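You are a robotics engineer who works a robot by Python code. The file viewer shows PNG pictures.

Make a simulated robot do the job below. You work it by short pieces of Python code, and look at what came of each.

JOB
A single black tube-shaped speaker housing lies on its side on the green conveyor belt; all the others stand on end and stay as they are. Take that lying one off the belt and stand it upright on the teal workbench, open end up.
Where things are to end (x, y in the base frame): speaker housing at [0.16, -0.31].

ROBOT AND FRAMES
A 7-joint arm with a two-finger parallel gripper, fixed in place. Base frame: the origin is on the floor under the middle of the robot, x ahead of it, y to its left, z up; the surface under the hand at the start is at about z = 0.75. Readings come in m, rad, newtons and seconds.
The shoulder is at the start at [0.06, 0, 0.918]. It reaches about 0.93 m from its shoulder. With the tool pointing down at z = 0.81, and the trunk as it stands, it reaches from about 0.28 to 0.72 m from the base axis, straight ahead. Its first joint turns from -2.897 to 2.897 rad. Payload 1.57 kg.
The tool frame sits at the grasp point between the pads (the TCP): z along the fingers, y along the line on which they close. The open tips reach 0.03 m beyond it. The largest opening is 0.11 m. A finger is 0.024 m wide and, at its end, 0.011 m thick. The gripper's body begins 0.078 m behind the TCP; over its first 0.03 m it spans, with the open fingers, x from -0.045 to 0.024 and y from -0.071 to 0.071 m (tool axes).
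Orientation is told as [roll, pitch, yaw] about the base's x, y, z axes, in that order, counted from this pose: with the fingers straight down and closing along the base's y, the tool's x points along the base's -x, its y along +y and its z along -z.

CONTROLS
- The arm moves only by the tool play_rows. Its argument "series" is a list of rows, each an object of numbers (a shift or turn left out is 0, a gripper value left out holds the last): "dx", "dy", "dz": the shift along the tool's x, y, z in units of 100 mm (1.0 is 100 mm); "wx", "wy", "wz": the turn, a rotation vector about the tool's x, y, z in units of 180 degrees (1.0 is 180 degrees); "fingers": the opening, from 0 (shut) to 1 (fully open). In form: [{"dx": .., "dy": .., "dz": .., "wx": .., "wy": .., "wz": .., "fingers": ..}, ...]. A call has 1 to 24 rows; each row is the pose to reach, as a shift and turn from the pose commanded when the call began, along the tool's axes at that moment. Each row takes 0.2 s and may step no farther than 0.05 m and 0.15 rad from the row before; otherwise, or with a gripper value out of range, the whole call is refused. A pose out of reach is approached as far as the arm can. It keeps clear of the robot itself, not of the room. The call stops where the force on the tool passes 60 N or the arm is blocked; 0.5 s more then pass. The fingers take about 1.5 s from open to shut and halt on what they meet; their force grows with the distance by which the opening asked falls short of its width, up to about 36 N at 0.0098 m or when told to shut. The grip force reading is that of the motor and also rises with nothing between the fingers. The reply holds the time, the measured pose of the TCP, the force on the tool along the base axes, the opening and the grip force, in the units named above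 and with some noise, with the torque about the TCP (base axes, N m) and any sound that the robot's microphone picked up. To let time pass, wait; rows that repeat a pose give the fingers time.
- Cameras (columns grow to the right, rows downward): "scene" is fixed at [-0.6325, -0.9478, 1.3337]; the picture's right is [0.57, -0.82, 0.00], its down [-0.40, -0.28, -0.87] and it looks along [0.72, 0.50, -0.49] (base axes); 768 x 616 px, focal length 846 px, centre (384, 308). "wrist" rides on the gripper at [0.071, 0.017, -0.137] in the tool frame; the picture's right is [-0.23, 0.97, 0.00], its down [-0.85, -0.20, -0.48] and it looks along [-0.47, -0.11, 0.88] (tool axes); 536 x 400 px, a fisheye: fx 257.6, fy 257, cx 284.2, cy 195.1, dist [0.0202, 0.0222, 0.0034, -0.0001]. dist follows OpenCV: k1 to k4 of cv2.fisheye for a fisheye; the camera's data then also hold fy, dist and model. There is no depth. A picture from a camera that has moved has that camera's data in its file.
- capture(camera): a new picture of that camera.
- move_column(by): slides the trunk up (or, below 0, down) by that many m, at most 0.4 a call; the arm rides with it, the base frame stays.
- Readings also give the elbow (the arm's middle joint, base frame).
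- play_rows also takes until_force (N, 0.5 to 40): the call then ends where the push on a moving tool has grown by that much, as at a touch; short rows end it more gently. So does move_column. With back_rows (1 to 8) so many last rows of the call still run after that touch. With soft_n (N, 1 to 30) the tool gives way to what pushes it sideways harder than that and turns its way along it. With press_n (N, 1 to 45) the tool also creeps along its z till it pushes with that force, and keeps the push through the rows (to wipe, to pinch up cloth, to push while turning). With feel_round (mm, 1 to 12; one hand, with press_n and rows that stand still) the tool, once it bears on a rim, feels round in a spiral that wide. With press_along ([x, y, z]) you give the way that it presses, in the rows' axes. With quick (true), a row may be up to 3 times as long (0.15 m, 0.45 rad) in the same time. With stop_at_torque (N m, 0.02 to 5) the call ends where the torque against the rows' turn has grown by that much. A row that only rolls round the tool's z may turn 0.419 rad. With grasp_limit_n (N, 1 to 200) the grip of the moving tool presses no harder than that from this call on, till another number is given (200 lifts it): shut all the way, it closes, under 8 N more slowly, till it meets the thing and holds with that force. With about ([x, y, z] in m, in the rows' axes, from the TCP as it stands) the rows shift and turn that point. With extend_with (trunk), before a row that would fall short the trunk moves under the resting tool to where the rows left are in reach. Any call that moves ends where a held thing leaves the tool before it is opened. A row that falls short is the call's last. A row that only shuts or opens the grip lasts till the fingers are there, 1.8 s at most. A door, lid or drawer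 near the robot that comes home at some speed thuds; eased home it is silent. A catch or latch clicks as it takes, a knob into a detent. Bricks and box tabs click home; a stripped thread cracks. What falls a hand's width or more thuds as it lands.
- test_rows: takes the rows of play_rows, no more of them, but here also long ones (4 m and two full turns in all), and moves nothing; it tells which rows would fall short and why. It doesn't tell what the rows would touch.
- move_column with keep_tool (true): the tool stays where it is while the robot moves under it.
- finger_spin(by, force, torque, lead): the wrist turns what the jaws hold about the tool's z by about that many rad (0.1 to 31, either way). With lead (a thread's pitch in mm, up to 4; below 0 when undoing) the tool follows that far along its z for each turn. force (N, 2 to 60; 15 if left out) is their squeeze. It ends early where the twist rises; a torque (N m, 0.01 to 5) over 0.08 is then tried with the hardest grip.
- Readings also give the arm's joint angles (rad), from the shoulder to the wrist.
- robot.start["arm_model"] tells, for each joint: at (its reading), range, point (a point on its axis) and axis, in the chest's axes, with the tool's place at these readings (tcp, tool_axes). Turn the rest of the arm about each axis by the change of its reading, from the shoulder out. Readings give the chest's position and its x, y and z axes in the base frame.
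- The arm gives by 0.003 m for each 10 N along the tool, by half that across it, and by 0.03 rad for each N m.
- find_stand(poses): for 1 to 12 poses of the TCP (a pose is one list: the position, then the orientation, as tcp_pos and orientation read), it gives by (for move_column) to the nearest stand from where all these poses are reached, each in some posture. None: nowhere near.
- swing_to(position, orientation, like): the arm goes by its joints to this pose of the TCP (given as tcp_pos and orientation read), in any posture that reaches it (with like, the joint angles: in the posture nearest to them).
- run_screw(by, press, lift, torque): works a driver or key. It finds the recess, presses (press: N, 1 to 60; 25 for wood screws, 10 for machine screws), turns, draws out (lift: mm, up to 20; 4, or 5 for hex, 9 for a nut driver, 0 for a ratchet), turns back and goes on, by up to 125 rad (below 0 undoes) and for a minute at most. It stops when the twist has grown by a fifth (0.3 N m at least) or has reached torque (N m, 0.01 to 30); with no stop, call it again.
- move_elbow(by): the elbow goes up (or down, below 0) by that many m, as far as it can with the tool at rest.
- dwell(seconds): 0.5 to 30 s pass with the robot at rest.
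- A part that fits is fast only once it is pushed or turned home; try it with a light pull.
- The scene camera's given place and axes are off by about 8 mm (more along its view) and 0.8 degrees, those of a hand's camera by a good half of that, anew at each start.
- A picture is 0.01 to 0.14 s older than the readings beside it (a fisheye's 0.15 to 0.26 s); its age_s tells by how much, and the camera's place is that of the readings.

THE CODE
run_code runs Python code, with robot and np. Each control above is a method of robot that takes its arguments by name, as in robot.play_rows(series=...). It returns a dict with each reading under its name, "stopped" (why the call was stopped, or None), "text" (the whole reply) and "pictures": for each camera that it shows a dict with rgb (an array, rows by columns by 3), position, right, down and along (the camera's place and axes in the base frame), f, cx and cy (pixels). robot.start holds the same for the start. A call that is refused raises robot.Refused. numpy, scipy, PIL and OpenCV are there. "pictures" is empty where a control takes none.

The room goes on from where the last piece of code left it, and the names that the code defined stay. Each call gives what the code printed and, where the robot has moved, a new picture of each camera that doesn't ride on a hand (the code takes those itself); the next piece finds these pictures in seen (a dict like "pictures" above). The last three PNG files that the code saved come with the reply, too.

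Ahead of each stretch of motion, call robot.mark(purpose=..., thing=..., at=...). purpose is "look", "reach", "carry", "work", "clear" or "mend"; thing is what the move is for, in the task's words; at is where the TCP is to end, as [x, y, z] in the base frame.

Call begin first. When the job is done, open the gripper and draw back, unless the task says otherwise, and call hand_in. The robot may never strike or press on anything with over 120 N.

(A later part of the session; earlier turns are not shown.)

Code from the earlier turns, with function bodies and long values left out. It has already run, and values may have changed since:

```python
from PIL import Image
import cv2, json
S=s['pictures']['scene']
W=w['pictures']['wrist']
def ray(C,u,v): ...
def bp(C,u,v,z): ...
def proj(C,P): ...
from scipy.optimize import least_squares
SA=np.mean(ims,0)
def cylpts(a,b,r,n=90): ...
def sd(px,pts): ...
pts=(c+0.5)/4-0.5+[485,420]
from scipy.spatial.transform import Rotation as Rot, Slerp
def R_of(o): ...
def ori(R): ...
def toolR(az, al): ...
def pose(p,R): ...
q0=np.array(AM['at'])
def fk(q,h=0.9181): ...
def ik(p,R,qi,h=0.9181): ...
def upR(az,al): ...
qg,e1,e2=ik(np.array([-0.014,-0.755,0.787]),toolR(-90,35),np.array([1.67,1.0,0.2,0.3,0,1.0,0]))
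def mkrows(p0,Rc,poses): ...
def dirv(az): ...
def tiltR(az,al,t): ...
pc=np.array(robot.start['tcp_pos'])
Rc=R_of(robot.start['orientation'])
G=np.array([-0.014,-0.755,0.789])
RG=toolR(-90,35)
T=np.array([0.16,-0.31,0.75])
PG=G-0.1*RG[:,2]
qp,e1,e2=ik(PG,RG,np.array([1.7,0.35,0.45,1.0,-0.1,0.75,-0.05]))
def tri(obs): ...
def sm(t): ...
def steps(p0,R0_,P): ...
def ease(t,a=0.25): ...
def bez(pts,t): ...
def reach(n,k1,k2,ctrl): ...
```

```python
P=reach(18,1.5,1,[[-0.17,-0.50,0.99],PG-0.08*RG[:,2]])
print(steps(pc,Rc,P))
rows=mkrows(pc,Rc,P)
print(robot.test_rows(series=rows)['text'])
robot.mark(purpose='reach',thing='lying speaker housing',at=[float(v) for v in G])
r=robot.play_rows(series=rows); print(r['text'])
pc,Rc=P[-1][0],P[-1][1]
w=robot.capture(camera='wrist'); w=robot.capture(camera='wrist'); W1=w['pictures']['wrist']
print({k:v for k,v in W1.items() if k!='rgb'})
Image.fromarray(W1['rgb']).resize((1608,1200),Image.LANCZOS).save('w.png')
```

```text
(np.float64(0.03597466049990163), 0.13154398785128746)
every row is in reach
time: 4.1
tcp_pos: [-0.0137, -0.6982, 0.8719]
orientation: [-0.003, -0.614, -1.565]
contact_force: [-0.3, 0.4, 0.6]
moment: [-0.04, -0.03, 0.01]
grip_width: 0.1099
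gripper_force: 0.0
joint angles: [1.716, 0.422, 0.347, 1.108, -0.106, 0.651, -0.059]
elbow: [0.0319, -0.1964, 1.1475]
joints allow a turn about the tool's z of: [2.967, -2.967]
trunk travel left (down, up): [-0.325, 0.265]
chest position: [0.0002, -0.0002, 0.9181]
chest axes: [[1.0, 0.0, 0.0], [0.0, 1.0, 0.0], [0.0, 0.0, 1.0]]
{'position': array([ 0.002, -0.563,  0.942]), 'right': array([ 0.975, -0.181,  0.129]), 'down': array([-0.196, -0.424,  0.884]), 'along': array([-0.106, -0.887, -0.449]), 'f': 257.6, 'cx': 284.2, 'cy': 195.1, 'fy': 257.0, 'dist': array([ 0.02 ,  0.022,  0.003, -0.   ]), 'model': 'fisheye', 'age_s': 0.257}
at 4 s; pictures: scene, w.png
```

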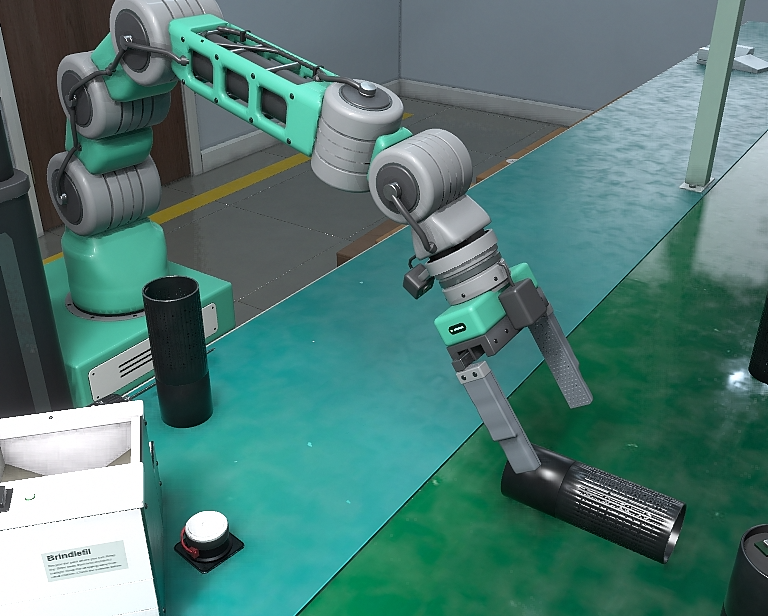

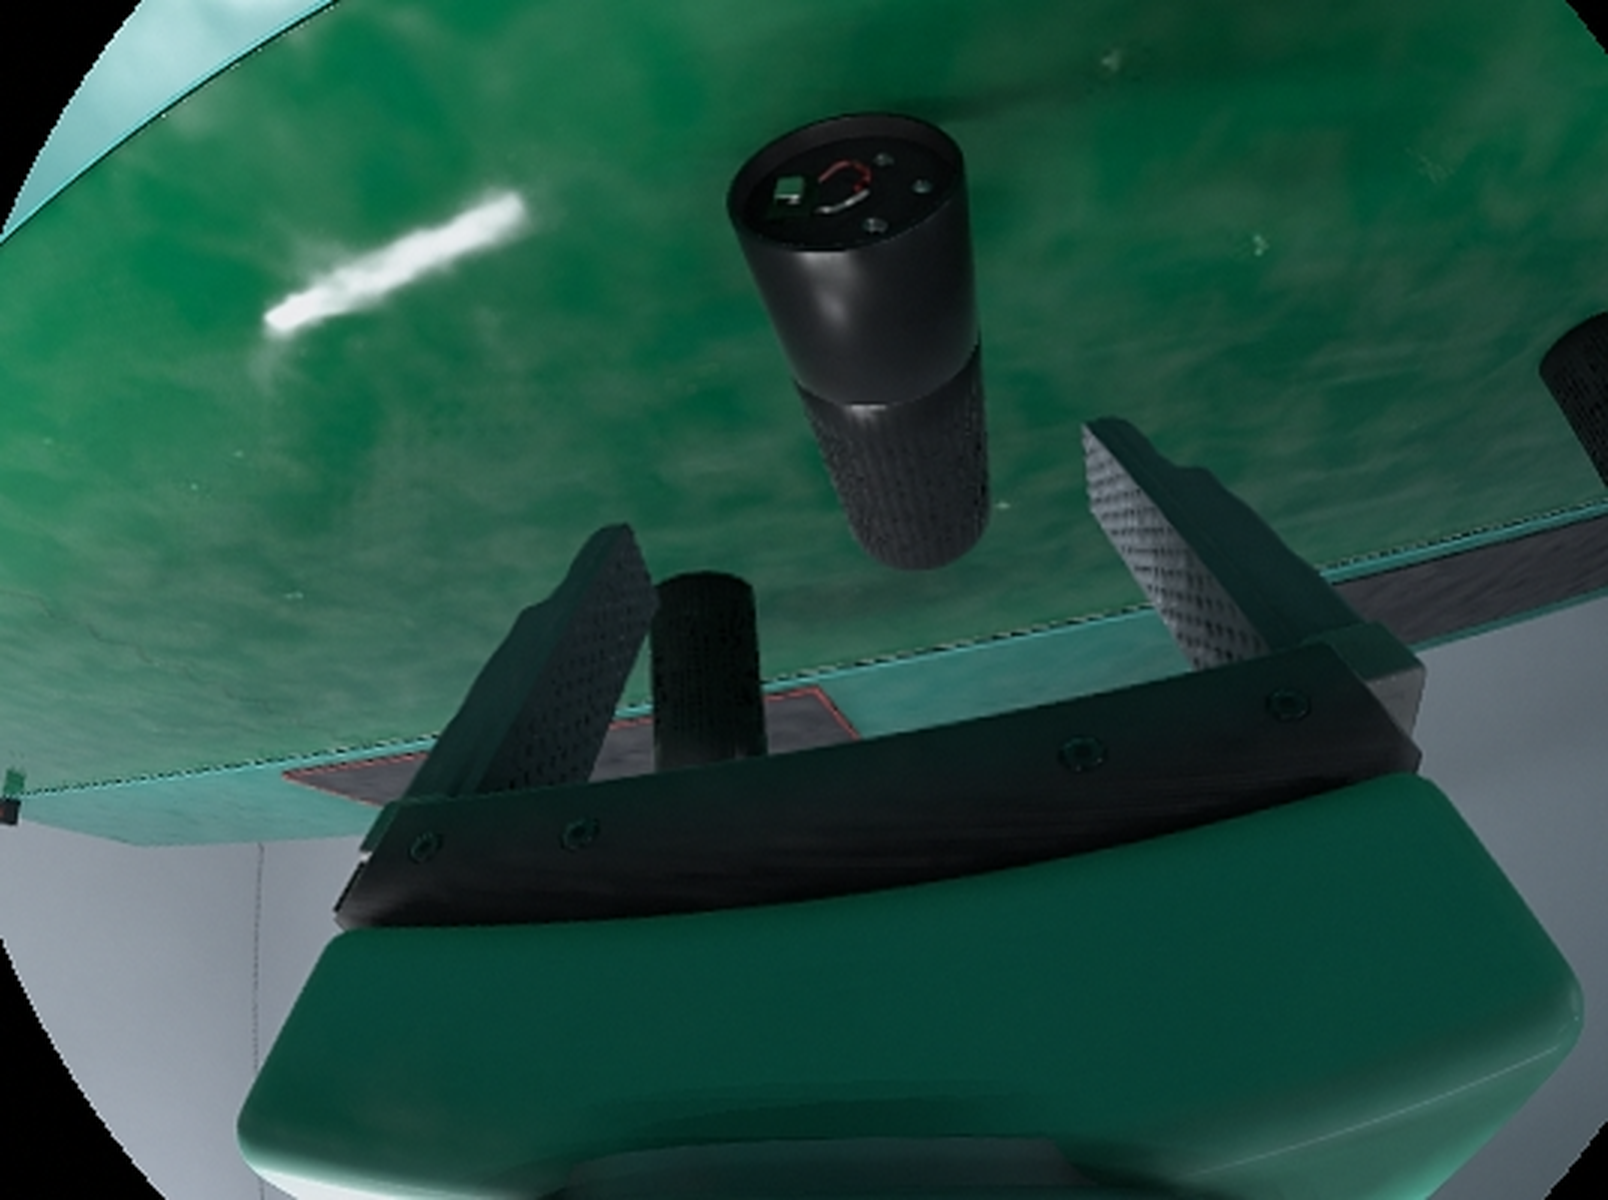

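```python
WA=np.mean([robot.capture(camera='wrist')['pictures']['wrist']['rgb'].astype(float) for i in range(6)],0)
S1=np.mean([robot.capture(camera='scene')['pictures']['scene']['rgb'].astype(float) for i in range(6)],0)
def crop(A,x0,y0,x1,y1,k,name,gam=0.6,marks=[]):
    b=cv2.resize(A[y0:y1,x0:x1].astype(np.float32),None,fx=k,fy=k,interpolation=cv2.INTER_CUBIC)
    b=(255*(np.clip(b,0,255)/255)**gam).astype(np.uint8).copy()
    for pts,col in marks:
        for p in pts:
            q=((np.array(p)-[x0,y0]+0.5)*k-0.5).round().astype(int); cv2.circle(b,tuple(map(int,q)),2,col,-1)
    Image.fromarray(b).save(name)
p1=np.array(r['tcp_pos']); R1=R_of(r['orientation'])
tips=np.array([[sx*0.012,sy*y,0.03] for sx in (-1,1) for sy in (-1,1) for y in (0.055,0.066)])
tw=p1+tips@R1.T
cyl=cylpts([-0.0143,-0.680,0.7788],[-0.0143,-0.842,0.7788],0.0288,40)
crop(WA,180,20,400,230,5,'w.png',marks=[(proj(W1,tw),(255,0,0)),(proj(W1,cyl),(255,255,0))])
crop(S1,470,330,630,490,7,'s.png',marks=[(proj(S,tw),(255,0,0))])
p0=np.array(robot.start['tcp_pos']); R00=R_of(robot.start['orientation'])
crop(SA,20,240,190,400,7,'c.png',marks=[(proj(S,p0+tips@R00.T),(255,0,0))])
```

```text
at 4 s; pictures: w.png, s.png, c.png
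```

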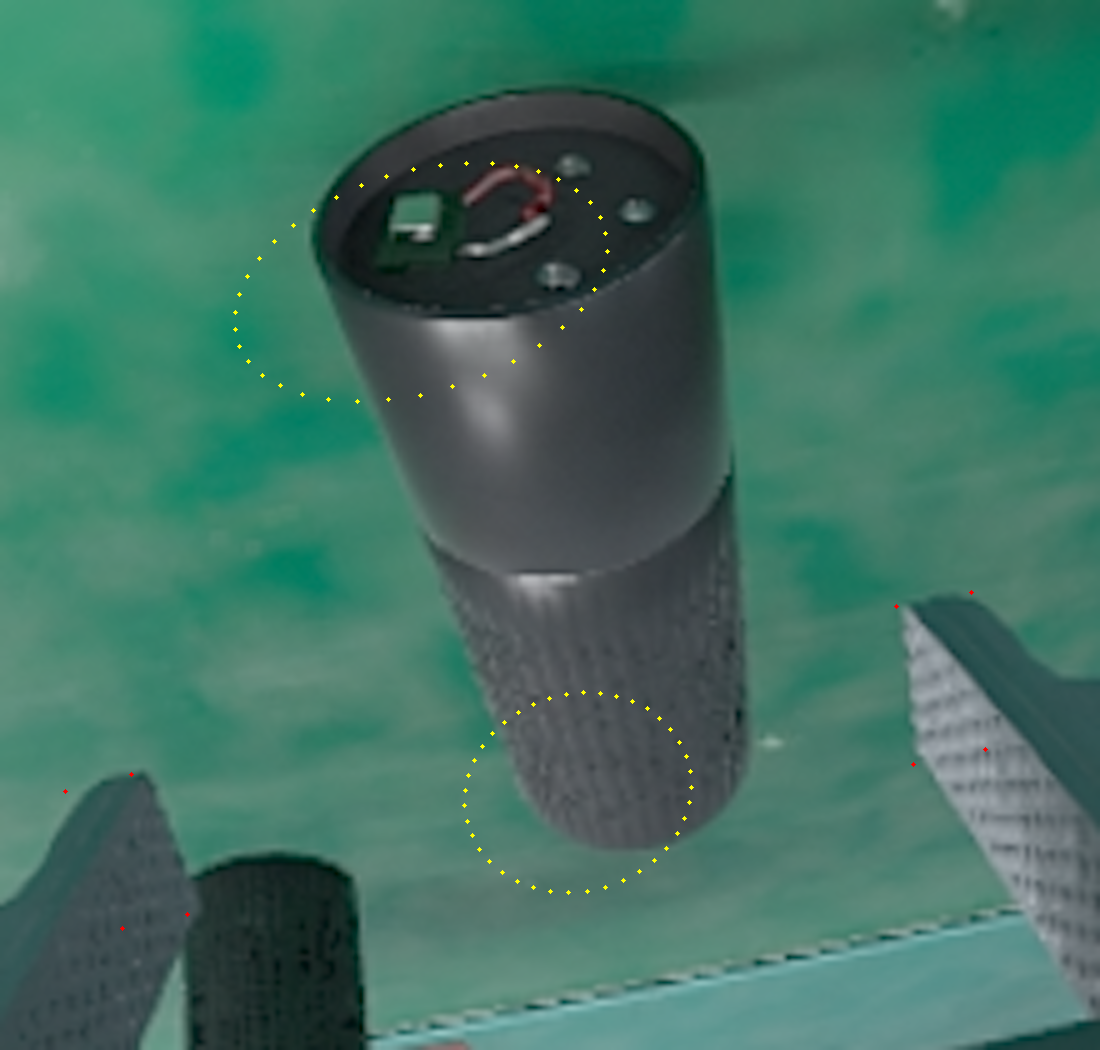

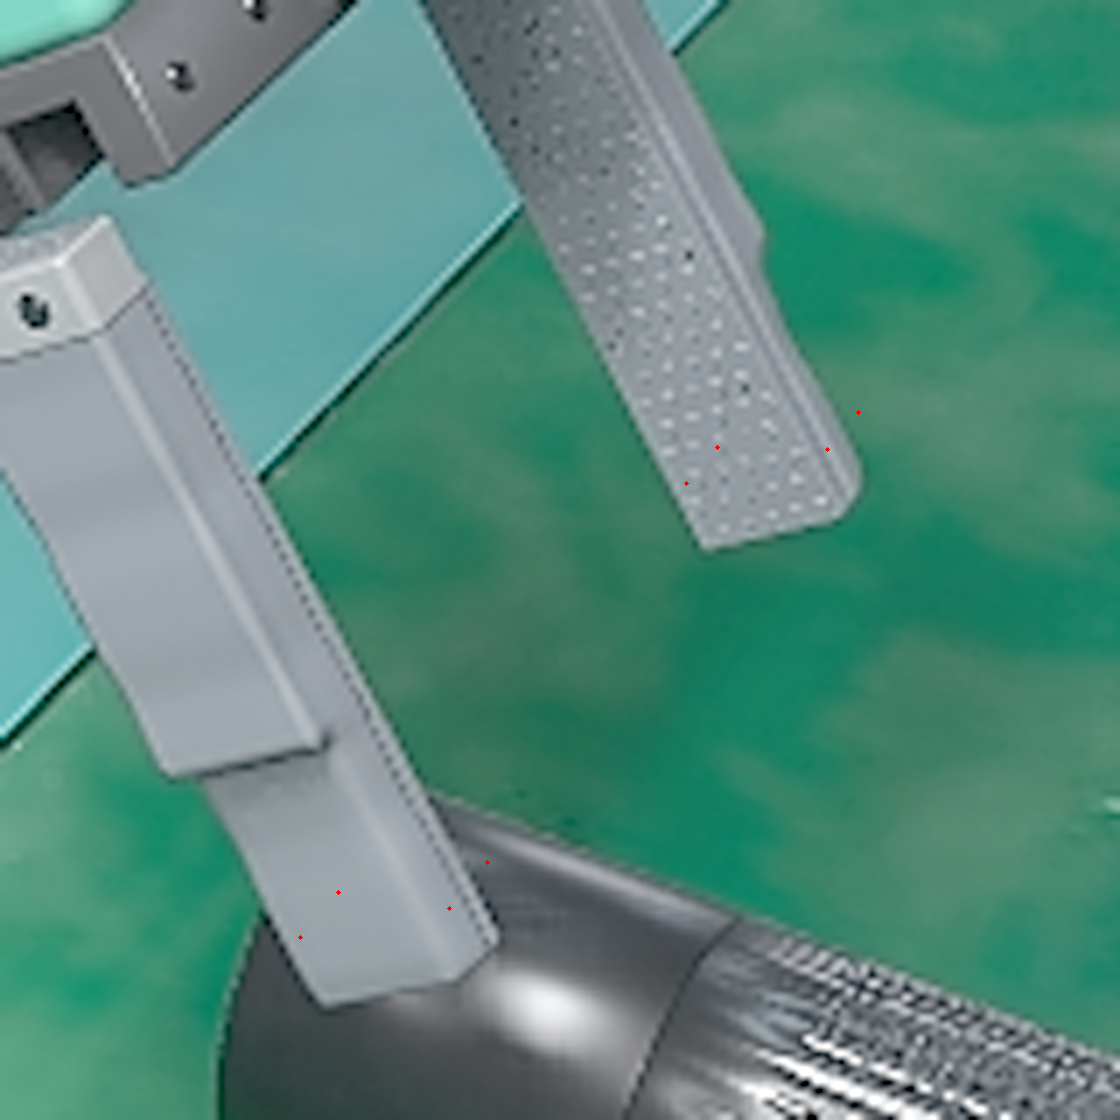

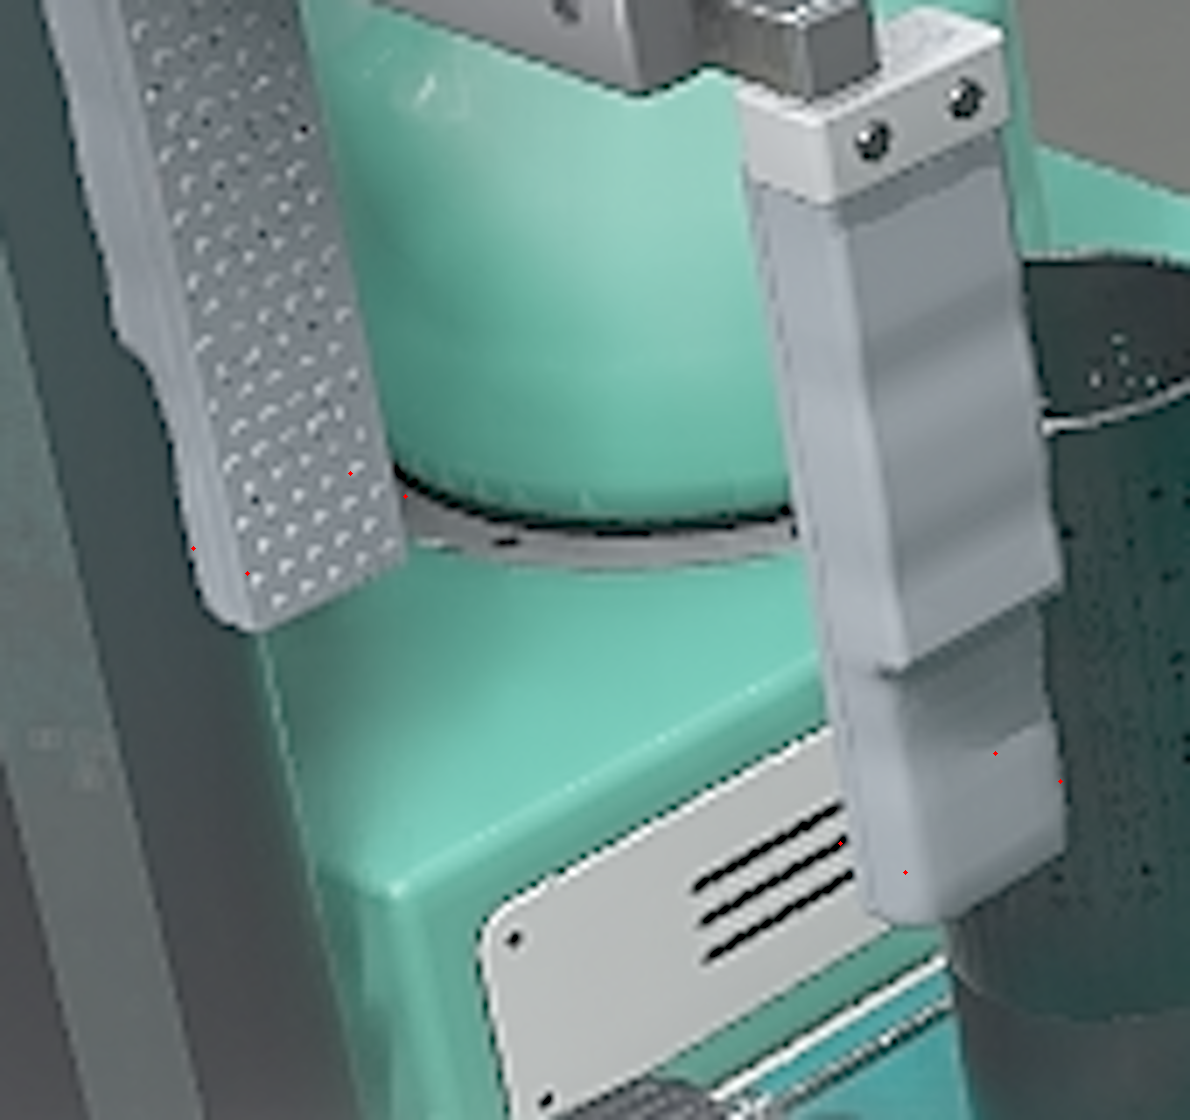

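```python
def un(p,o,k): return (np.array(p,float)+0.5)/k-0.5+np.array(o)
# wrist silhouette
sub=WA[25:200,230:345]; big=cv2.resize(sub,None,fx=4,fy=4,interpolation=cv2.INTER_CUBIC)
g=(big[...,1]-big[...,0])/(big[...,1]+10)
m=(g<0.2).astype(np.uint8); m=cv2.morphologyEx(m,cv2.MORPH_OPEN,np.ones((3,3)))
cs,_=cv2.findContours(m,cv2.RETR_EXTERNAL,cv2.CHAIN_APPROX_NONE); c=max(cs,key=cv2.contourArea)[:,0,:]
wsil_auto=un(c,[230,25],4)
wsil=np.array([un(p,[180,20],5) for p in [(312,240),(330,190),(380,143),(450,105),(550,87),(620,97),(680,135),(707,185),(718,290),(727,400),(737,520),(747,660),(751,750),(738,798),(700,833),(630,851),(570,837),(525,795),(490,708),(440,578),(380,418),(335,310)]])
wrim=np.array([un(p,[180,20],5) for p in [(370,300),(440,319),(520,316),(600,291),(670,248)]])
def spot(A,u,v,rad=4):
    x0,y0=int(round(u))-rad,int(round(v))-rad
    s=A[y0:y0+2*rad+1,x0:x0+2*rad+1].sum(2); s=s-np.median(s); s=np.clip(s-0.4*s.max(),0,None)
    yy,xx=np.mgrid[:2*rad+1,:2*rad+1]; return np.array([x0+(s*xx).sum()/s.sum(),y0+(s*yy).sum()/s.sum()])
W0=dict(W); 
for u,v in [(1260,245),(1110,62),(1003,506),(165,117),(293,596),(239,454),(194,487)]:
    s_=spot(WA,u/3,v/3); X=bp(W1,*s_,0.745); print(s_,X,proj(S,X)+[2,9.5],proj(W0,X))
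crop(SA,380,380,768,616,4,'s.png',gam=0.8)
crop(W0['rgb'].astype(float),0,0,300,300,4,'w.png',gam=0.8)
crop(WA,180,20,400,230,5,'c.png',marks=[(wsil_auto[::6],(255,0,0)),(wsil,(255,255,0))])
```

```text
[419.179  80.993] [ 0.143 -0.748  0.745] [[633.294 446.575]] [[186.406 308.674]]
[369.436  19.81 ] [ 0.081 -0.669  0.745] [[544.347 450.559]] [[202.877 290.874]]
[333.905 168.006] [ 0.043 -0.896  0.745] [[747.321 557.042]] [[122.633 285.926]]
[52.422 36.103] [-0.168 -0.593  0.745] [[355.957 558.081]] [[185.966 192.389]]
[ 97.64  198.264] [-0.34  -0.828  0.745] [[488.463 865.489]] [[ 57.334 141.316]]
[ 79.094 150.847] [-0.263 -0.72   0.745] [[414.274 699.403]] [[109.397 161.681]]
[ 64.242 161.847] [-0.304 -0.727  0.745] [[392.132 743.27 ]] [[ 97.895 142.5  ]]
at 4 s; pictures: s.png, w.png, c.png
```

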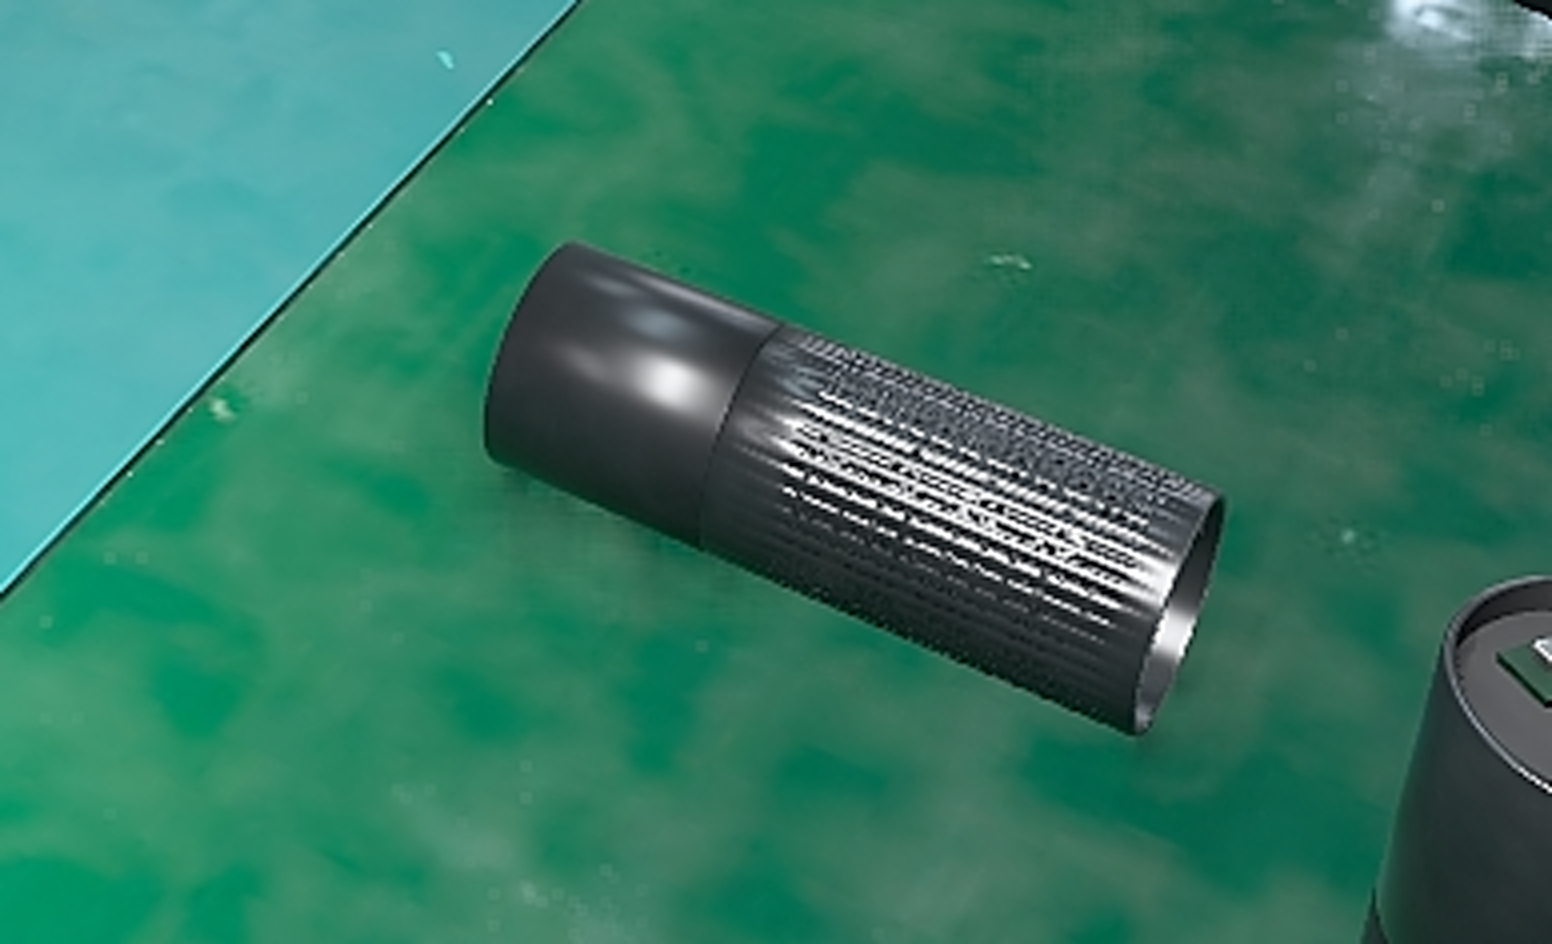

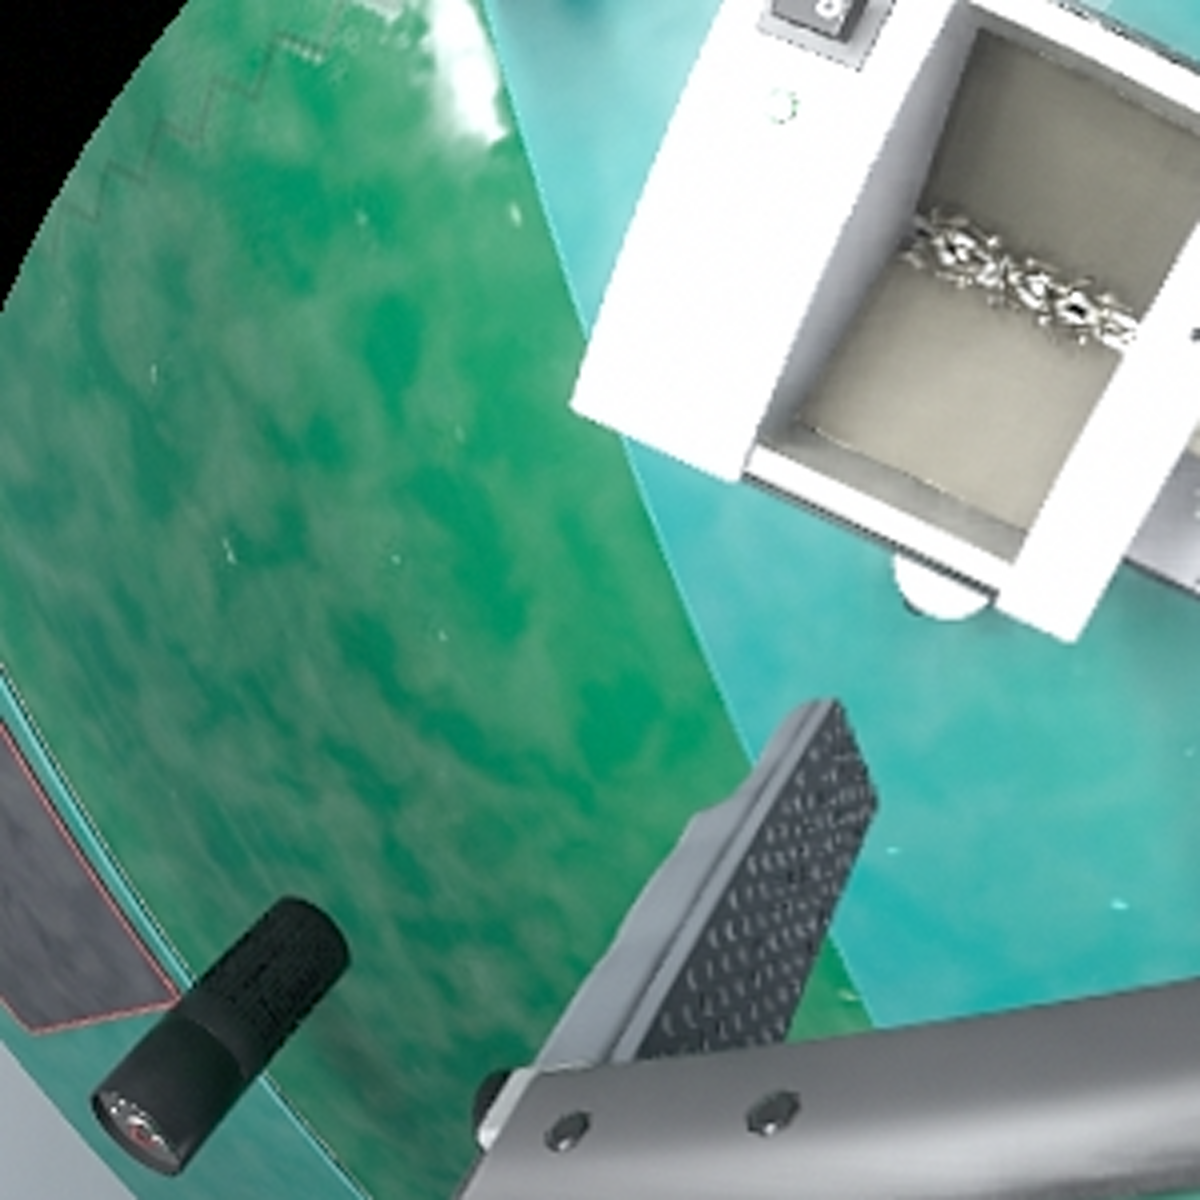

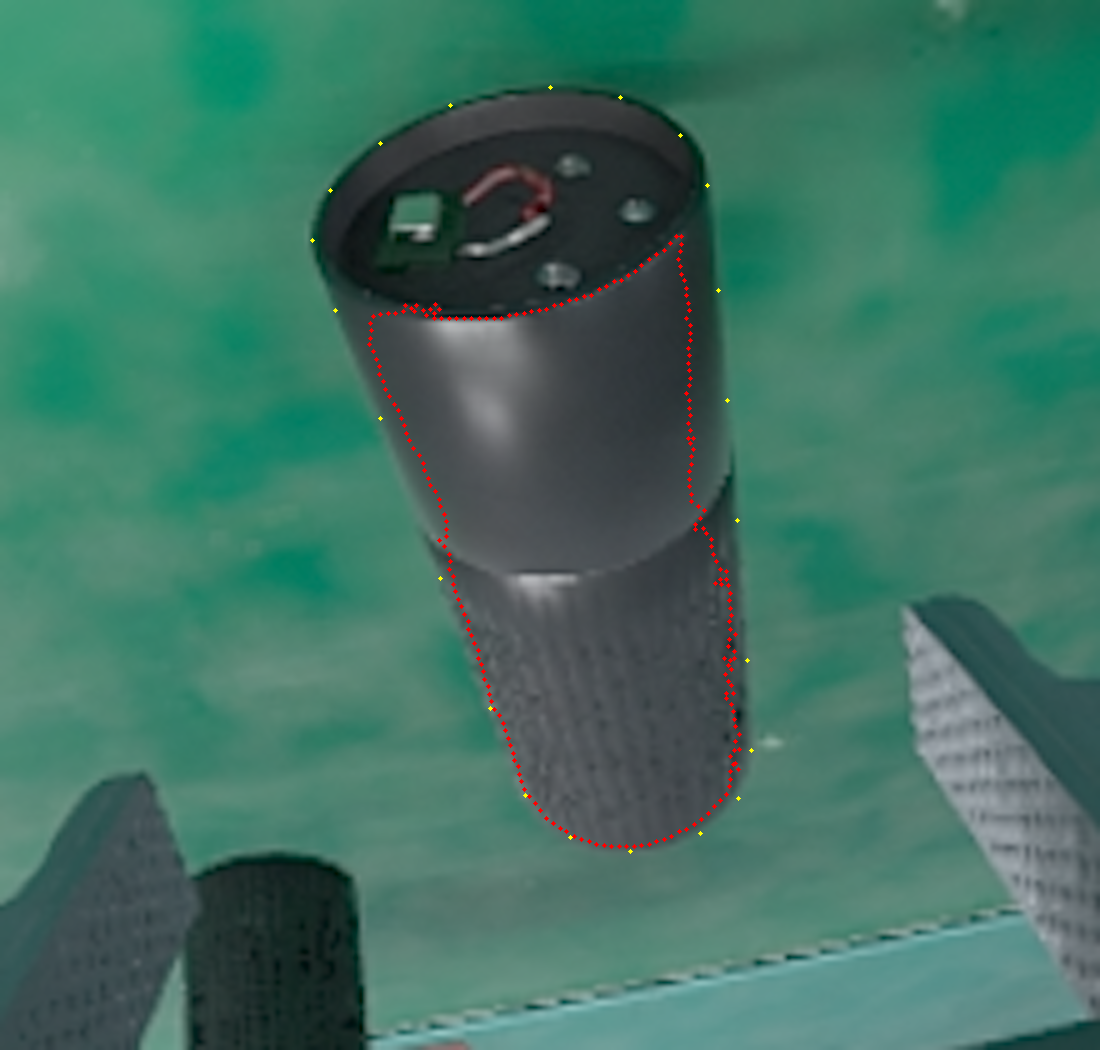

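```python
def adj(C,dp,dr,Rt=np.eye(3)):
    D=dict(C); Q=Rot.from_rotvec(Rt@dr).as_matrix(); D['position']=np.array(C['position'])+Rt@dp
    M=np.c_[C['right'],C['down'],C['along']]; U,_,Vt=np.linalg.svd(M); M=Q@U@Vt
    D['right'],D['down'],D['along']=M.T; return D
W0i=W0['rgb'].astype(float)
ftS=[(p1+R1@[0.012,0.055,0.03],un((706,552),(470,330),7)),(p1+R1@[-0.012,0.055,0.03],un((846,518),(470,330),7)),
     (p1+R1@[-0.012,-0.055,0.03],un((502,938),(470,330),7)),(p1+R1@[0.012,-0.066,0.03],un((322,1010),(470,330),7)),
     (p0+R00@[0.012,0.055,0.03],un((256,636),(20,240),7)),(p0+R00@[-0.012,0.055,0.03],un((410,560),(20,240),7)),
     (p0+R00@[-0.012,-0.066,0.03],un((1070,850),(20,240),7))]
ftW=[(p1+R1@[0.012,0.055,0.03],un((902,606),(180,20),5)),(p1+R1@[-0.012,0.055,0.03],un((918,757),(180,20),5)),
     (p1+R1@[0.012,-0.055,0.03],un((143,772),(180,20),5)),(p1+R1@[-0.012,-0.055,0.03],un((200,905),(180,20),5))]
feats=[('belt',{'S':spot(SA,632.5,445),'W1':spot(WA,419.2,81)}),
       ('belt',{'S':spot(SA,435,481.5),'W0':spot(W0i,212,248.5,3)}),
       ('belt',{'W0':spot(W0i,57,138,3),'W1':spot(WA,97.6,198.3)}),
       ('belt',{'W0':spot(W0i,110.3,158.7,2),'W1':spot(WA,79,151)}),
       ('belt',{'W0':spot(W0i,98.7,139.7,2),'W1':spot(WA,64.2,161.8)}),
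       ('bench',{'S':spot(SA,309.5,444),'W0':spot(W0i,279.7,225.7)}),
       ('bench',{'S':spot(SA,348,501),'W0':spot(W0i,223,212,3)}),
       ('free',{'S':np.array([143,401.]),'W0':np.array([268,160.])}),
       ('free',{'S':np.array([50.5,417]),'W0':np.array([299,83.3])}),
       ('free',{'S':np.array([30,496.]),'W0':np.array([195,26.])})]
cams0={'S':S,'W0':W0,'W1':W1}
X0=[tri([(cams0[k],*v) for k,v in f.items()])[0] for _,f in feats]
def unpack(x):
    return {'S':adj(S,x[0:3],x[3:6]),'W0':adj(W0,x[6:9],x[9:12],R00),'W1':adj(W1,x[6:9],x[9:12],R1)}
def res(x,parts=False):
    cams=unpack(x); cx,cy,th,L,rad,zb,zt=x[12:19]; X=x[19:].reshape(-1,3); out={}
    out['prior']=np.r_[x[0:3]/0.008,x[3:6]/0.012,x[6:9]/0.004,x[9:12]/0.007]
    out['ftS']=np.concatenate([(proj(cams['S'],P)[0]-u)/1.5 for P,u in ftS])
    out['ftW']=np.concatenate([(proj(cams['W1'],P)[0]-u)/1.5 for P,u in ftW])
    fr=[];pl=[]
    for (kind,f),Xi in zip(feats,X):
        for k,v in f.items(): fr+=list((proj(cams[k],Xi)[0]-v)/0.8)
        if kind=='belt': pl.append((Xi[2]-zb)/0.0005)
        if kind=='bench': pl.append((Xi[2]-zt)/0.0005)
    out['feat']=np.array(fr); out['pl']=np.array(pl)
    d=np.array([np.cos(th),np.sin(th),0]); ce=np.array([cx,cy,zb+rad]); cp=cylpts(ce-d*L/2,ce+d*L/2,rad)
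    out['silS']=sd(proj(cams['S'],cp),pts[::40])/1.0
    out['silW']=sd(proj(cams['W1'],cp),wsil)/1.0
    out['rim']=sd(proj(cams['W1'],cp[:90]),wrim)/1.0
    return out if parts else np.concatenate(list(out.values()))
x0=np.r_[np.zeros(12),0,-0.755,-np.pi/2,0.162,0.029,0.745,0.748,np.ravel(X0)]
o=least_squares(res,x0,loss='soft_l1',x_scale=0.01)
np.set_printoptions(precision=4)
print(o.x[:12]); print(o.x[12:19],np.degrees(o.x[14])); print(np.sqrt(np.diag(np.linalg.inv(o.jac.T@o.jac)))[12:19])
for k,v in res(o.x,True).items(): print(k,v.round(1))
cal=o.x.copy(); SC=unpack(cal)['S']
```

```text
[ 0.002   0.0017  0.002   0.0045 -0.0058  0.0024  0.0023 -0.0006 -0.0017  0.0054 -0.0105 -0.0004]
[-0.0002 -0.7525 -1.5711  0.1635  0.0294  0.7477  0.751 ] -90.014883328802
[0.0006 0.0007 0.0048 0.0008 0.0002 0.0009 0.0018]
prior [ 0.3  0.2  0.2  0.4 -0.5  0.2  0.6 -0.2 -0.4  0.8 -1.5 -0.1]
ftS [-0.2 -0.1 -0.  -0.1  0.3 -0.4 -0.5 -0.1  0.3  0.3  0.7  0.1  0.1 -0.1]
ftW [ 0.  -0.3  0.2  0.2  0.5 -0.7  0.1  0. ]
feat [-0.3  0.4  0.4  0.2 -0.5 -0.2 -1.8  1.2  0.2 -0.1  0.1  0.2  0.1  0.  -0.   0.1  0.1 -0.   0.   0.1  0.1 -0.3 -0.1 -0.4  0.1  0.1  0.1 -0.1 -0.3
  0.2 -0.   0.4  0.  -0.   0.  -0.  -0.3  0.  -0.1  0.4]
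pl [ 0.  -0.3  0.  -0.  -0.  -0.   0. ]
silS [-0.1  0.2  0.3  0.4 -0.1  0.3 -1.7 -0.7 -0.3 -0.1 -0.1 -0.6 -0.3 -0.   0.1 -0.   0.4 -0.1 -0.1  0.6  0.4  0.4  0.2  0.1  0.7  0.3  0.  -0.5 -0.8
  0.4  0.5  0.3  0.2  0.5  0.1 -0.1  0.   0.1 -0.3 -0.4 -0.3 -0.5 -0.4 -0.6 -0.7]
silW [ 0.3 -0.1 -0.3  0.3  0.3 -0.4 -1.7 -0.2  0.3  0.4  0.5  0.3 -0.2  0.5  0.2 -0.3 -0.3  0.2  0.3  0.2 -0.2  0.4]
rim [-1.1 -0.2  0.4  0.2  0.3]
at 4 s; pictures: none, as the robot has not moved
```

```python
G=np.array([-0.0002,-0.743,0.787]); RG=toolR(-90,35)
def plan(M2,g,az2,s2=0.097,lag=1.0,ret=(0.05,0.09)):
    M=np.r_[M2,0.7895]; az=np.degrees(np.arctan2(M2[1],M2[0]-0.06)); 
    M2_=M+dirv(az)*(s2-0.072)
    RF=tiltR(az2,-g,90); F=T+[0,0,s2]+(-dirv(az2))*0.010
    P=[(G,RG),(G+[0.005,0.03,0.04],RG),(M+[0,-0.02,0.04],toolR(az,35)),(M,toolR(az,35)),((M+M2_)/2,toolR(az,0)),(M2_,toolR(az,-g))]
    for t in np.linspace(0,1,9)[1:]:
        P.append((bez([M2_,M2_+[0,0,0.10],F+[0,0,0.06],F+[0,0,0.025]],t),tiltR(az+(az2-az)*t**lag,-g,90*t)))
    P+=[(F,RF),(F-ret[0]*RF[:,2],RF),(F-ret[0]*RF[:,2]+[0,0,ret[1]],RF)]
    return P
for M2 in [(0.09,-0.40),(0.09,-0.43)]:
  for g in (30,40):
    for az2 in (-115,-125,-135):
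      for lag in (1,2):
        P=plan(M2,g,az2,lag=lag)
        print(M2,g,az2,lag,robot.test_rows(series=mkrows(pc,Rc,P))['text'][:170])
```

```text
(0.09, -0.4) 30 -115 1 would fall short: row 17 (row 17: joint 4, 5 at its end (1 is at the shoulder); short by 0.043 m and 0.0 rad; the last pose is in reach with the trunk moved by 0.05 m; wi
(0.09, -0.4) 30 -115 2 would fall short: row 12, 13, 14, 15, 16, 17 (row 12: the arm would meet the robot's body; short by 0.015 m and 0.14 rad; the last pose is in reach with the trunk moved b
(0.09, -0.4) 30 -125 1 would fall short: row 17 (row 17: joint 4, 5 at its end (1 is at the shoulder); short by 0.055 m and 0.0 rad; the last pose is in reach with the trunk moved by 0.1 m; wit
(0.09, -0.4) 30 -125 2 would fall short: row 17 (row 17: joint 4, 5 at its end (1 is at the shoulder); short by 0.055 m and 0.0 rad; the last pose is in reach with the trunk moved by 0.1 m; wit
(0.09, -0.4) 30 -135 1 would fall short: row 17 (row 17: joint 5 at its end (1 is at the shoulder); short by 0.077 m and 0.0 rad; the last pose is in reach with the trunk moved by 0.1 m; with e
(0.09, -0.4) 30 -135 2 would fall short: row 17 (row 17: joint 5 at its end (1 is at the shoulder); short by 0.077 m and 0.0 rad; the last pose is in reach with the trunk moved by 0.1 m; with e
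(0.09, -0.4) 40 -115 1 would fall short: row 10, 11, 12, 13, 14, 15, 16, 17 (row 10: joint 3, 5 at its end (1 is at the shoulder); short by 0.015 m and 0.105 rad; the last pose is in reach with
(0.09, -0.4) 40 -115 2 would fall short: row 10, 11, 12, 13, 14, 15, 16, 17 (row 10: joint 3, 5 at its end (1 is at the shoulder); short by 0.015 m and 0.105 rad; the last pose is in reach with
(0.09, -0.4) 40 -125 1 would fall short: row 10, 11, 12, 13, 14, 15, 16, 17 (row 10: joint 3, 5 at its end (1 is at the shoulder); short by 0.015 m and 0.105 rad; the last pose is in reach with
(0.09, -0.4) 40 -125 2 would fall short: row 10, 11, 12, 13, 14, 15, 16, 17 (row 10: joint 3, 5 at its end (1 is at the shoulder); short by 0.015 m and 0.105 rad; the last pose is in reach with
(0.09, -0.4) 40 -135 1 would fall short: row 10, 11, 12, 13, 14, 15, 16, 17 (row 10: joint 3, 5 at its end (1 is at the shoulder); short by 0.015 m and 0.122 rad; the last pose is in reach with
(0.09, -0.4) 40 -135 2 would fall short: row 10, 11, 12, 13, 14, 15, 16, 17 (row 10: joint 3, 5 at its end (1 is at the shoulder); short by 0.015 m and 0.105 rad; the last pose is in reach with
(0.09, -0.43) 30 -115 1 would fall short: row 17 (row 17: joint 4, 5 at its end (1 is at the shoulder); short by 0.044 m and 0.0 rad; the last pose is in reach with the trunk moved by 0.05 m; wi
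(0.09, -0.43) 30 -115 2 would fall short: row 12, 13, 14, 17 (row 12: the arm would meet the robot's body; short by 0.007 m and 0.052 rad; the last pose is in reach with the trunk moved by 0.05 
(0.09, -0.43) 30 -125 1 would fall short: row 17 (row 17: joint 4, 5 at its end (1 is at the shoulder); short by 0.055 m and 0.0 rad; the last pose is in reach with the trunk moved by 0.1 m; wit
(0.09, -0.43) 30 -125 2 would fall short: row 17 (row 17: joint 4, 5 at its end (1 is at the shoulder); short by 0.055 m and 0.0 rad; the last pose is in reach with the trunk moved by 0.1 m; wit
(0.09, -0.43) 30 -135 1 would fall short: row 17 (row 17: joint 5 at its end (1 is at the shoulder); short by 0.077 m and 0.0 rad; the last pose is in reach with the trunk moved by 0.1 m; with e
(0.09, -0.43) 30 -135 2 would fall short: row 17 (row 17: joint 5 at its end (1 is at the shoulder); short by 0.077 m and 0.0 rad; the last pose is in reach with the trunk moved by 0.1 m; with e
(0.09, -0.43) 40 -115 1 would fall short: row 10, 11, 12, 13, 14, 15, 16, 17 (row 10: joint 3, 5 at its end (1 is at the shoulder); short by 0.013 m and 0.087 rad; the last pose is in reach with
(0.09, -0.43) 40 -115 2 would fall short: row 10, 11, 12, 13, 14, 15, 16, 17 (row 10: joint 3, 5 at its end (1 is at the shoulder); short by 0.013 m and 0.087 rad; the last pose is in reach with
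(0.09, -0.43) 40 -125 1 would fall short: row 10, 11, 12, 13, 14, 15, 16, 17 (row 10: joint 3, 5 at its end (1 is at the shoulder); short by 0.013 m and 0.087 rad; the last pose is in reach with
(0.09, -0.43) 40 -125 2 would fall short: row 10, 11, 12, 13, 14, 15, 16, 17 (row 10: joint 3, 5 at its end (1 is at the shoulder); short by 0.013 m and 0.087 rad; the last pose is in reach with
(0.09, -0.43) 40 -135 1 would fall short: row 10, 11, 12, 13, 14, 15, 16, 17 (row 10: joint 3, 5 at its end (1 is at the shoulder); short by 0.013 m and 0.087 rad; the last pose is in reach with
(0.09, -0.43) 40 -135 2 would fall short: row 10, 11, 12, 13, 14, 15, 16, 17 (row 10: joint 3, 5 at its end (1 is at the shoulder); short by 0.013 m and 0.087 rad; the last pose is in reach with
at 4 s; pictures: scene
```

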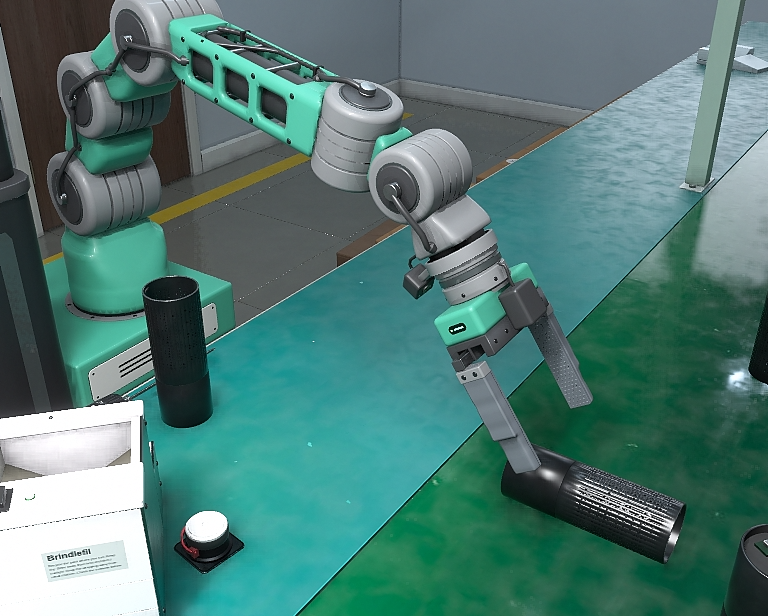

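```python
P=[]
n=7
for i in range(1,n+1):
    t=float(ease(i/n,0.4))
    P.append((bez([pc,G-0.06*RG[:,2],G],t),RG,1-0.22*min(1,i/4)))
P.append((G,RG,0.0))
print(steps(pc,Rc,P))
robot.mark(purpose='reach',thing='lying speaker housing',at=[float(v) for v in G])
r=robot.play_rows(series=mkrows(pc,Rc,P),grasp_limit_n=22); print(r['text'])
pc,Rc=G.copy(),RG.copy()
w=robot.capture(camera='wrist'); W2=w['pictures']['wrist']
Image.fromarray(W2['rgb']).resize((1072,800),Image.LANCZOS).save('w.png')
```

```text
(np.float64(0.02294812913897771), 0.0)
time: 7.6
tcp_pos: [-0.0001, -0.7429, 0.7868]
orientation: [-0.001, -0.61, -1.568]
contact_force: [0.1, -0.5, -0.5]
moment: [0.11, -0.04, -0.01]
grip_width: 0.0596
gripper_force: 21.1
joint angles: [1.679, 0.672, 0.34, 0.946, -0.077, 0.576, -0.051]
elbow: [0.035, -0.2438, 1.0923]
joints allow a turn about the tool's z of: [2.967, -2.967]
trunk travel left (down, up): [-0.325, 0.265]
chest position: [0.0002, -0.0003, 0.9181]
chest axes: [[1.0, 0.0001, 0.0], [-0.0001, 1.0, 0.0001], [0.0, -0.0001, 1.0]]
at 8 s; pictures: scene, w.png
```

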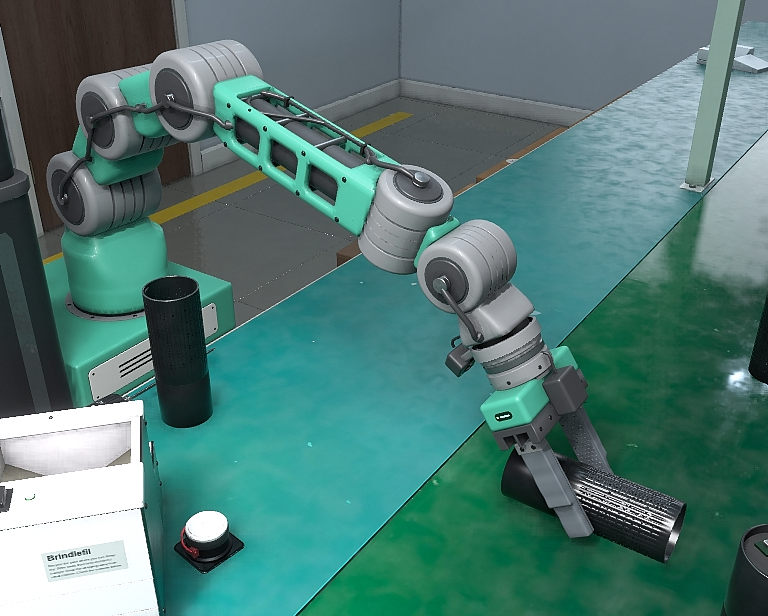

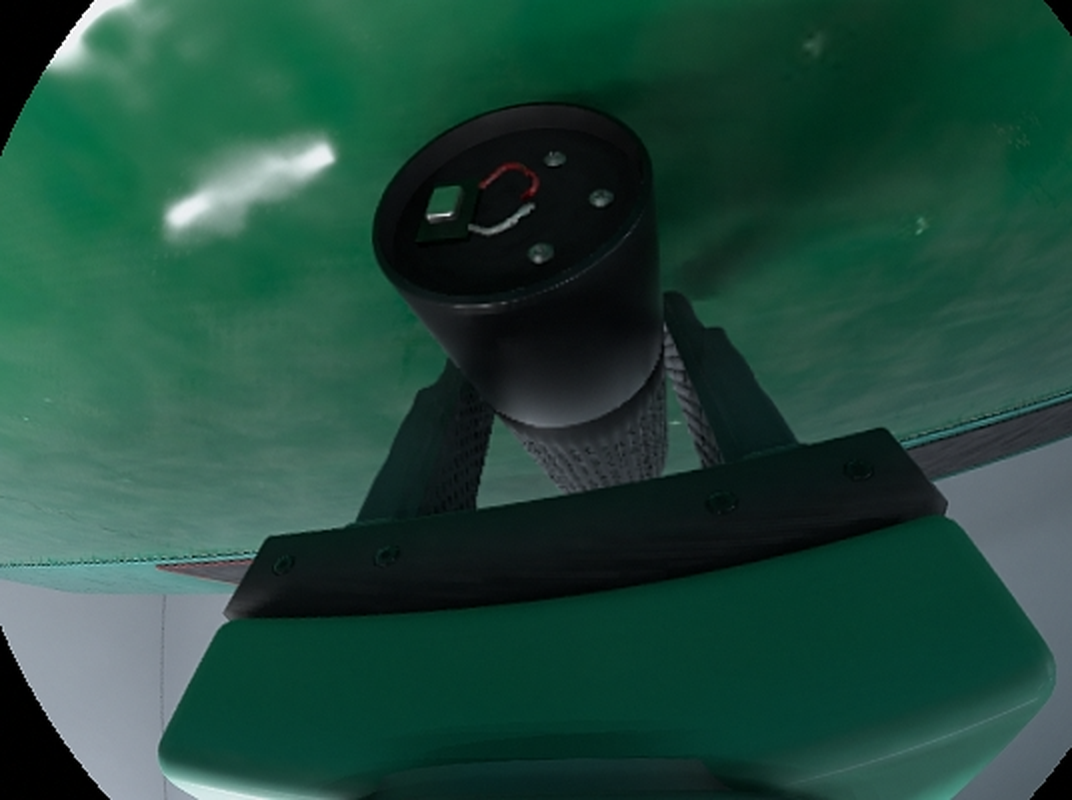

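```python
def plan(M2,g,az2,s2=0.097,lag=1.0,daz=0,ret=0):
    M=np.r_[M2,0.7895]; az=np.degrees(np.arctan2(M2[1],M2[0]-0.06))+daz
    M2_=M+dirv(az)*(s2-0.072)
    RF=tiltR(az2,-g,90); F=T+[0,0,s2]+(-dirv(az2))*0.010
    P=[(G+[0.005,0.03,0.04],RG),(M+[0,-0.02,0.04],toolR(az,35)),(M,toolR(az,35)),((M+M2_)/2,toolR(az,0)),(M2_,toolR(az,-g))]
    for t in np.linspace(0,1,11)[1:]:
        P.append((bez([M2_,M2_+[0,0,0.10],F+[0,0,0.06],F+[0,0,0.025]],t),tiltR(az+(az2-az)*t**lag,-g,90*t)))
    P+=[(F,RF)]
    if ret==0: P+=[(F-d*RF[:,2],RF) for d in (0.05,0.08,0.11,0.14)]
    if ret==1: P+=[(F+dirv(az2+180)*d,RF) for d in (0.05,0.08,0.11,0.14)]
    if ret==2: P+=[(F-0.03*RF[:,2]+[0,0,0.01],RF),(F-0.05*RF[:,2]+[0,0,0.04],tiltR(az2,-g,80)),(F-0.05*RF[:,2]+[0,0,0.08],tiltR(az2,-g,70)),(F-0.05*RF[:,2]+[0,0,0.12],tiltR(az2,-g,60))]
    return P
for M2,daz in [((0.09,-0.42),0),((0.09,-0.42),-4),((0.09,-0.42),4)]:
  for g in (27,30,33):
    for az2,ret in ((-125,0),(-125,2),(-120,1)):
        P=plan(M2,g,az2,daz=daz,ret=ret)
        print(M2,daz,g,az2,ret,robot.test_rows(series=mkrows(pc,Rc,P))['text'][:150])
```

```text
(0.09, -0.42) 0 27 -125 0 would fall short: row 19, 20 (row 19: joint 4, 5 at its end (1 is at the shoulder); short by 0.028 m and 0.0 rad; the last pose is in reach with the t
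(0.09, -0.42) 0 27 -125 2 every row is in reach
(0.09, -0.42) 0 27 -120 1 every row is in reach
(0.09, -0.42) 0 30 -125 0 would fall short: row 19, 20 (row 19: joint 5 at its end (1 is at the shoulder); short by 0.021 m and 0.0 rad; the last pose is in reach with the trun
(0.09, -0.42) 0 30 -125 2 every row is in reach
(0.09, -0.42) 0 30 -120 1 every row is in reach
(0.09, -0.42) 0 33 -125 0 would fall short: row 9, 10, 11, 12, 13, 14, 15, 16, 17, 18, 19, 20 (row 9: joint 3, 5 at its end (1 is at the shoulder); short by 0.007 m and 0.052 r
(0.09, -0.42) 0 33 -125 2 would fall short: row 9, 10, 11, 12, 13, 14, 15, 16, 17, 18, 19, 20 (row 9: joint 3, 5 at its end (1 is at the shoulder); short by 0.007 m and 0.052 r
(0.09, -0.42) 0 33 -120 1 would fall short: row 9, 10, 11, 12, 13, 14, 15, 16, 17, 18, 19, 20 (row 9: joint 3, 5 at its end (1 is at the shoulder); short by 0.007 m and 0.052 r
(0.09, -0.42) -4 27 -125 0 would fall short: row 19, 20 (row 19: joint 4, 5 at its end (1 is at the shoulder); short by 0.028 m and 0.0 rad; the last pose is in reach with the t
(0.09, -0.42) -4 27 -125 2 every row is in reach
(0.09, -0.42) -4 27 -120 1 every row is in reach
(0.09, -0.42) -4 30 -125 0 would fall short: row 19, 20 (row 19: joint 5 at its end (1 is at the shoulder); short by 0.021 m and 0.0 rad; the last pose is in reach with the trun
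(0.09, -0.42) -4 30 -125 2 every row is in reach
(0.09, -0.42) -4 30 -120 1 every row is in reach
(0.09, -0.42) -4 33 -125 0 would fall short: row 5, 6, 19, 20 (row 5: the arm can't take that pose from this posture; short by 0.002 m and 0.07 rad; the last pose is in reach wi
(0.09, -0.42) -4 33 -125 2 would fall short: row 5, 6 (row 5: the arm can't take that pose from this posture; short by 0.002 m and 0.07 rad; another posture of the arm reaches t
(0.09, -0.42) -4 33 -120 1 would fall short: row 5, 6 (row 5: the arm can't take that pose from this posture; short by 0.002 m and 0.07 rad; another posture of the arm reaches t
(0.09, -0.42) 4 27 -125 0 would fall short: row 19, 20 (row 19: joint 4, 5 at its end (1 is at the shoulder); short by 0.028 m and 0.0 rad; the last pose is in reach with the t
(0.09, -0.42) 4 27 -125 2 every row is in reach
(0.09, -0.42) 4 27 -120 1 every row is in reach
(0.09, -0.42) 4 30 -125 0 would fall short: row 19, 20 (row 19: joint 5 at its end (1 is at the shoulder); short by 0.021 m and 0.0 rad; the last pose is in reach with the trun
(0.09, -0.42) 4 30 -125 2 every row is in reach
(0.09, -0.42) 4 30 -120 1 every row is in reach
(0.09, -0.42) 4 33 -125 0 would fall short: row 5, 19, 20 (row 5: the arm can't take that pose from this posture; short by 0.002 m and 0.07 rad; the last pose is in reach with 
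(0.09, -0.42) 4 33 -125 2 would fall short: row 5 (row 5: the arm can't take that pose from this posture; short by 0.002 m and 0.07 rad; another posture of the arm reaches the 
(0.09, -0.42) 4 33 -120 1 would fall short: row 5 (row 5: the arm can't take that pose from this posture; short by 0.002 m and 0.07 rad; another posture of the arm reaches the
at 8 s; pictures: scene
```

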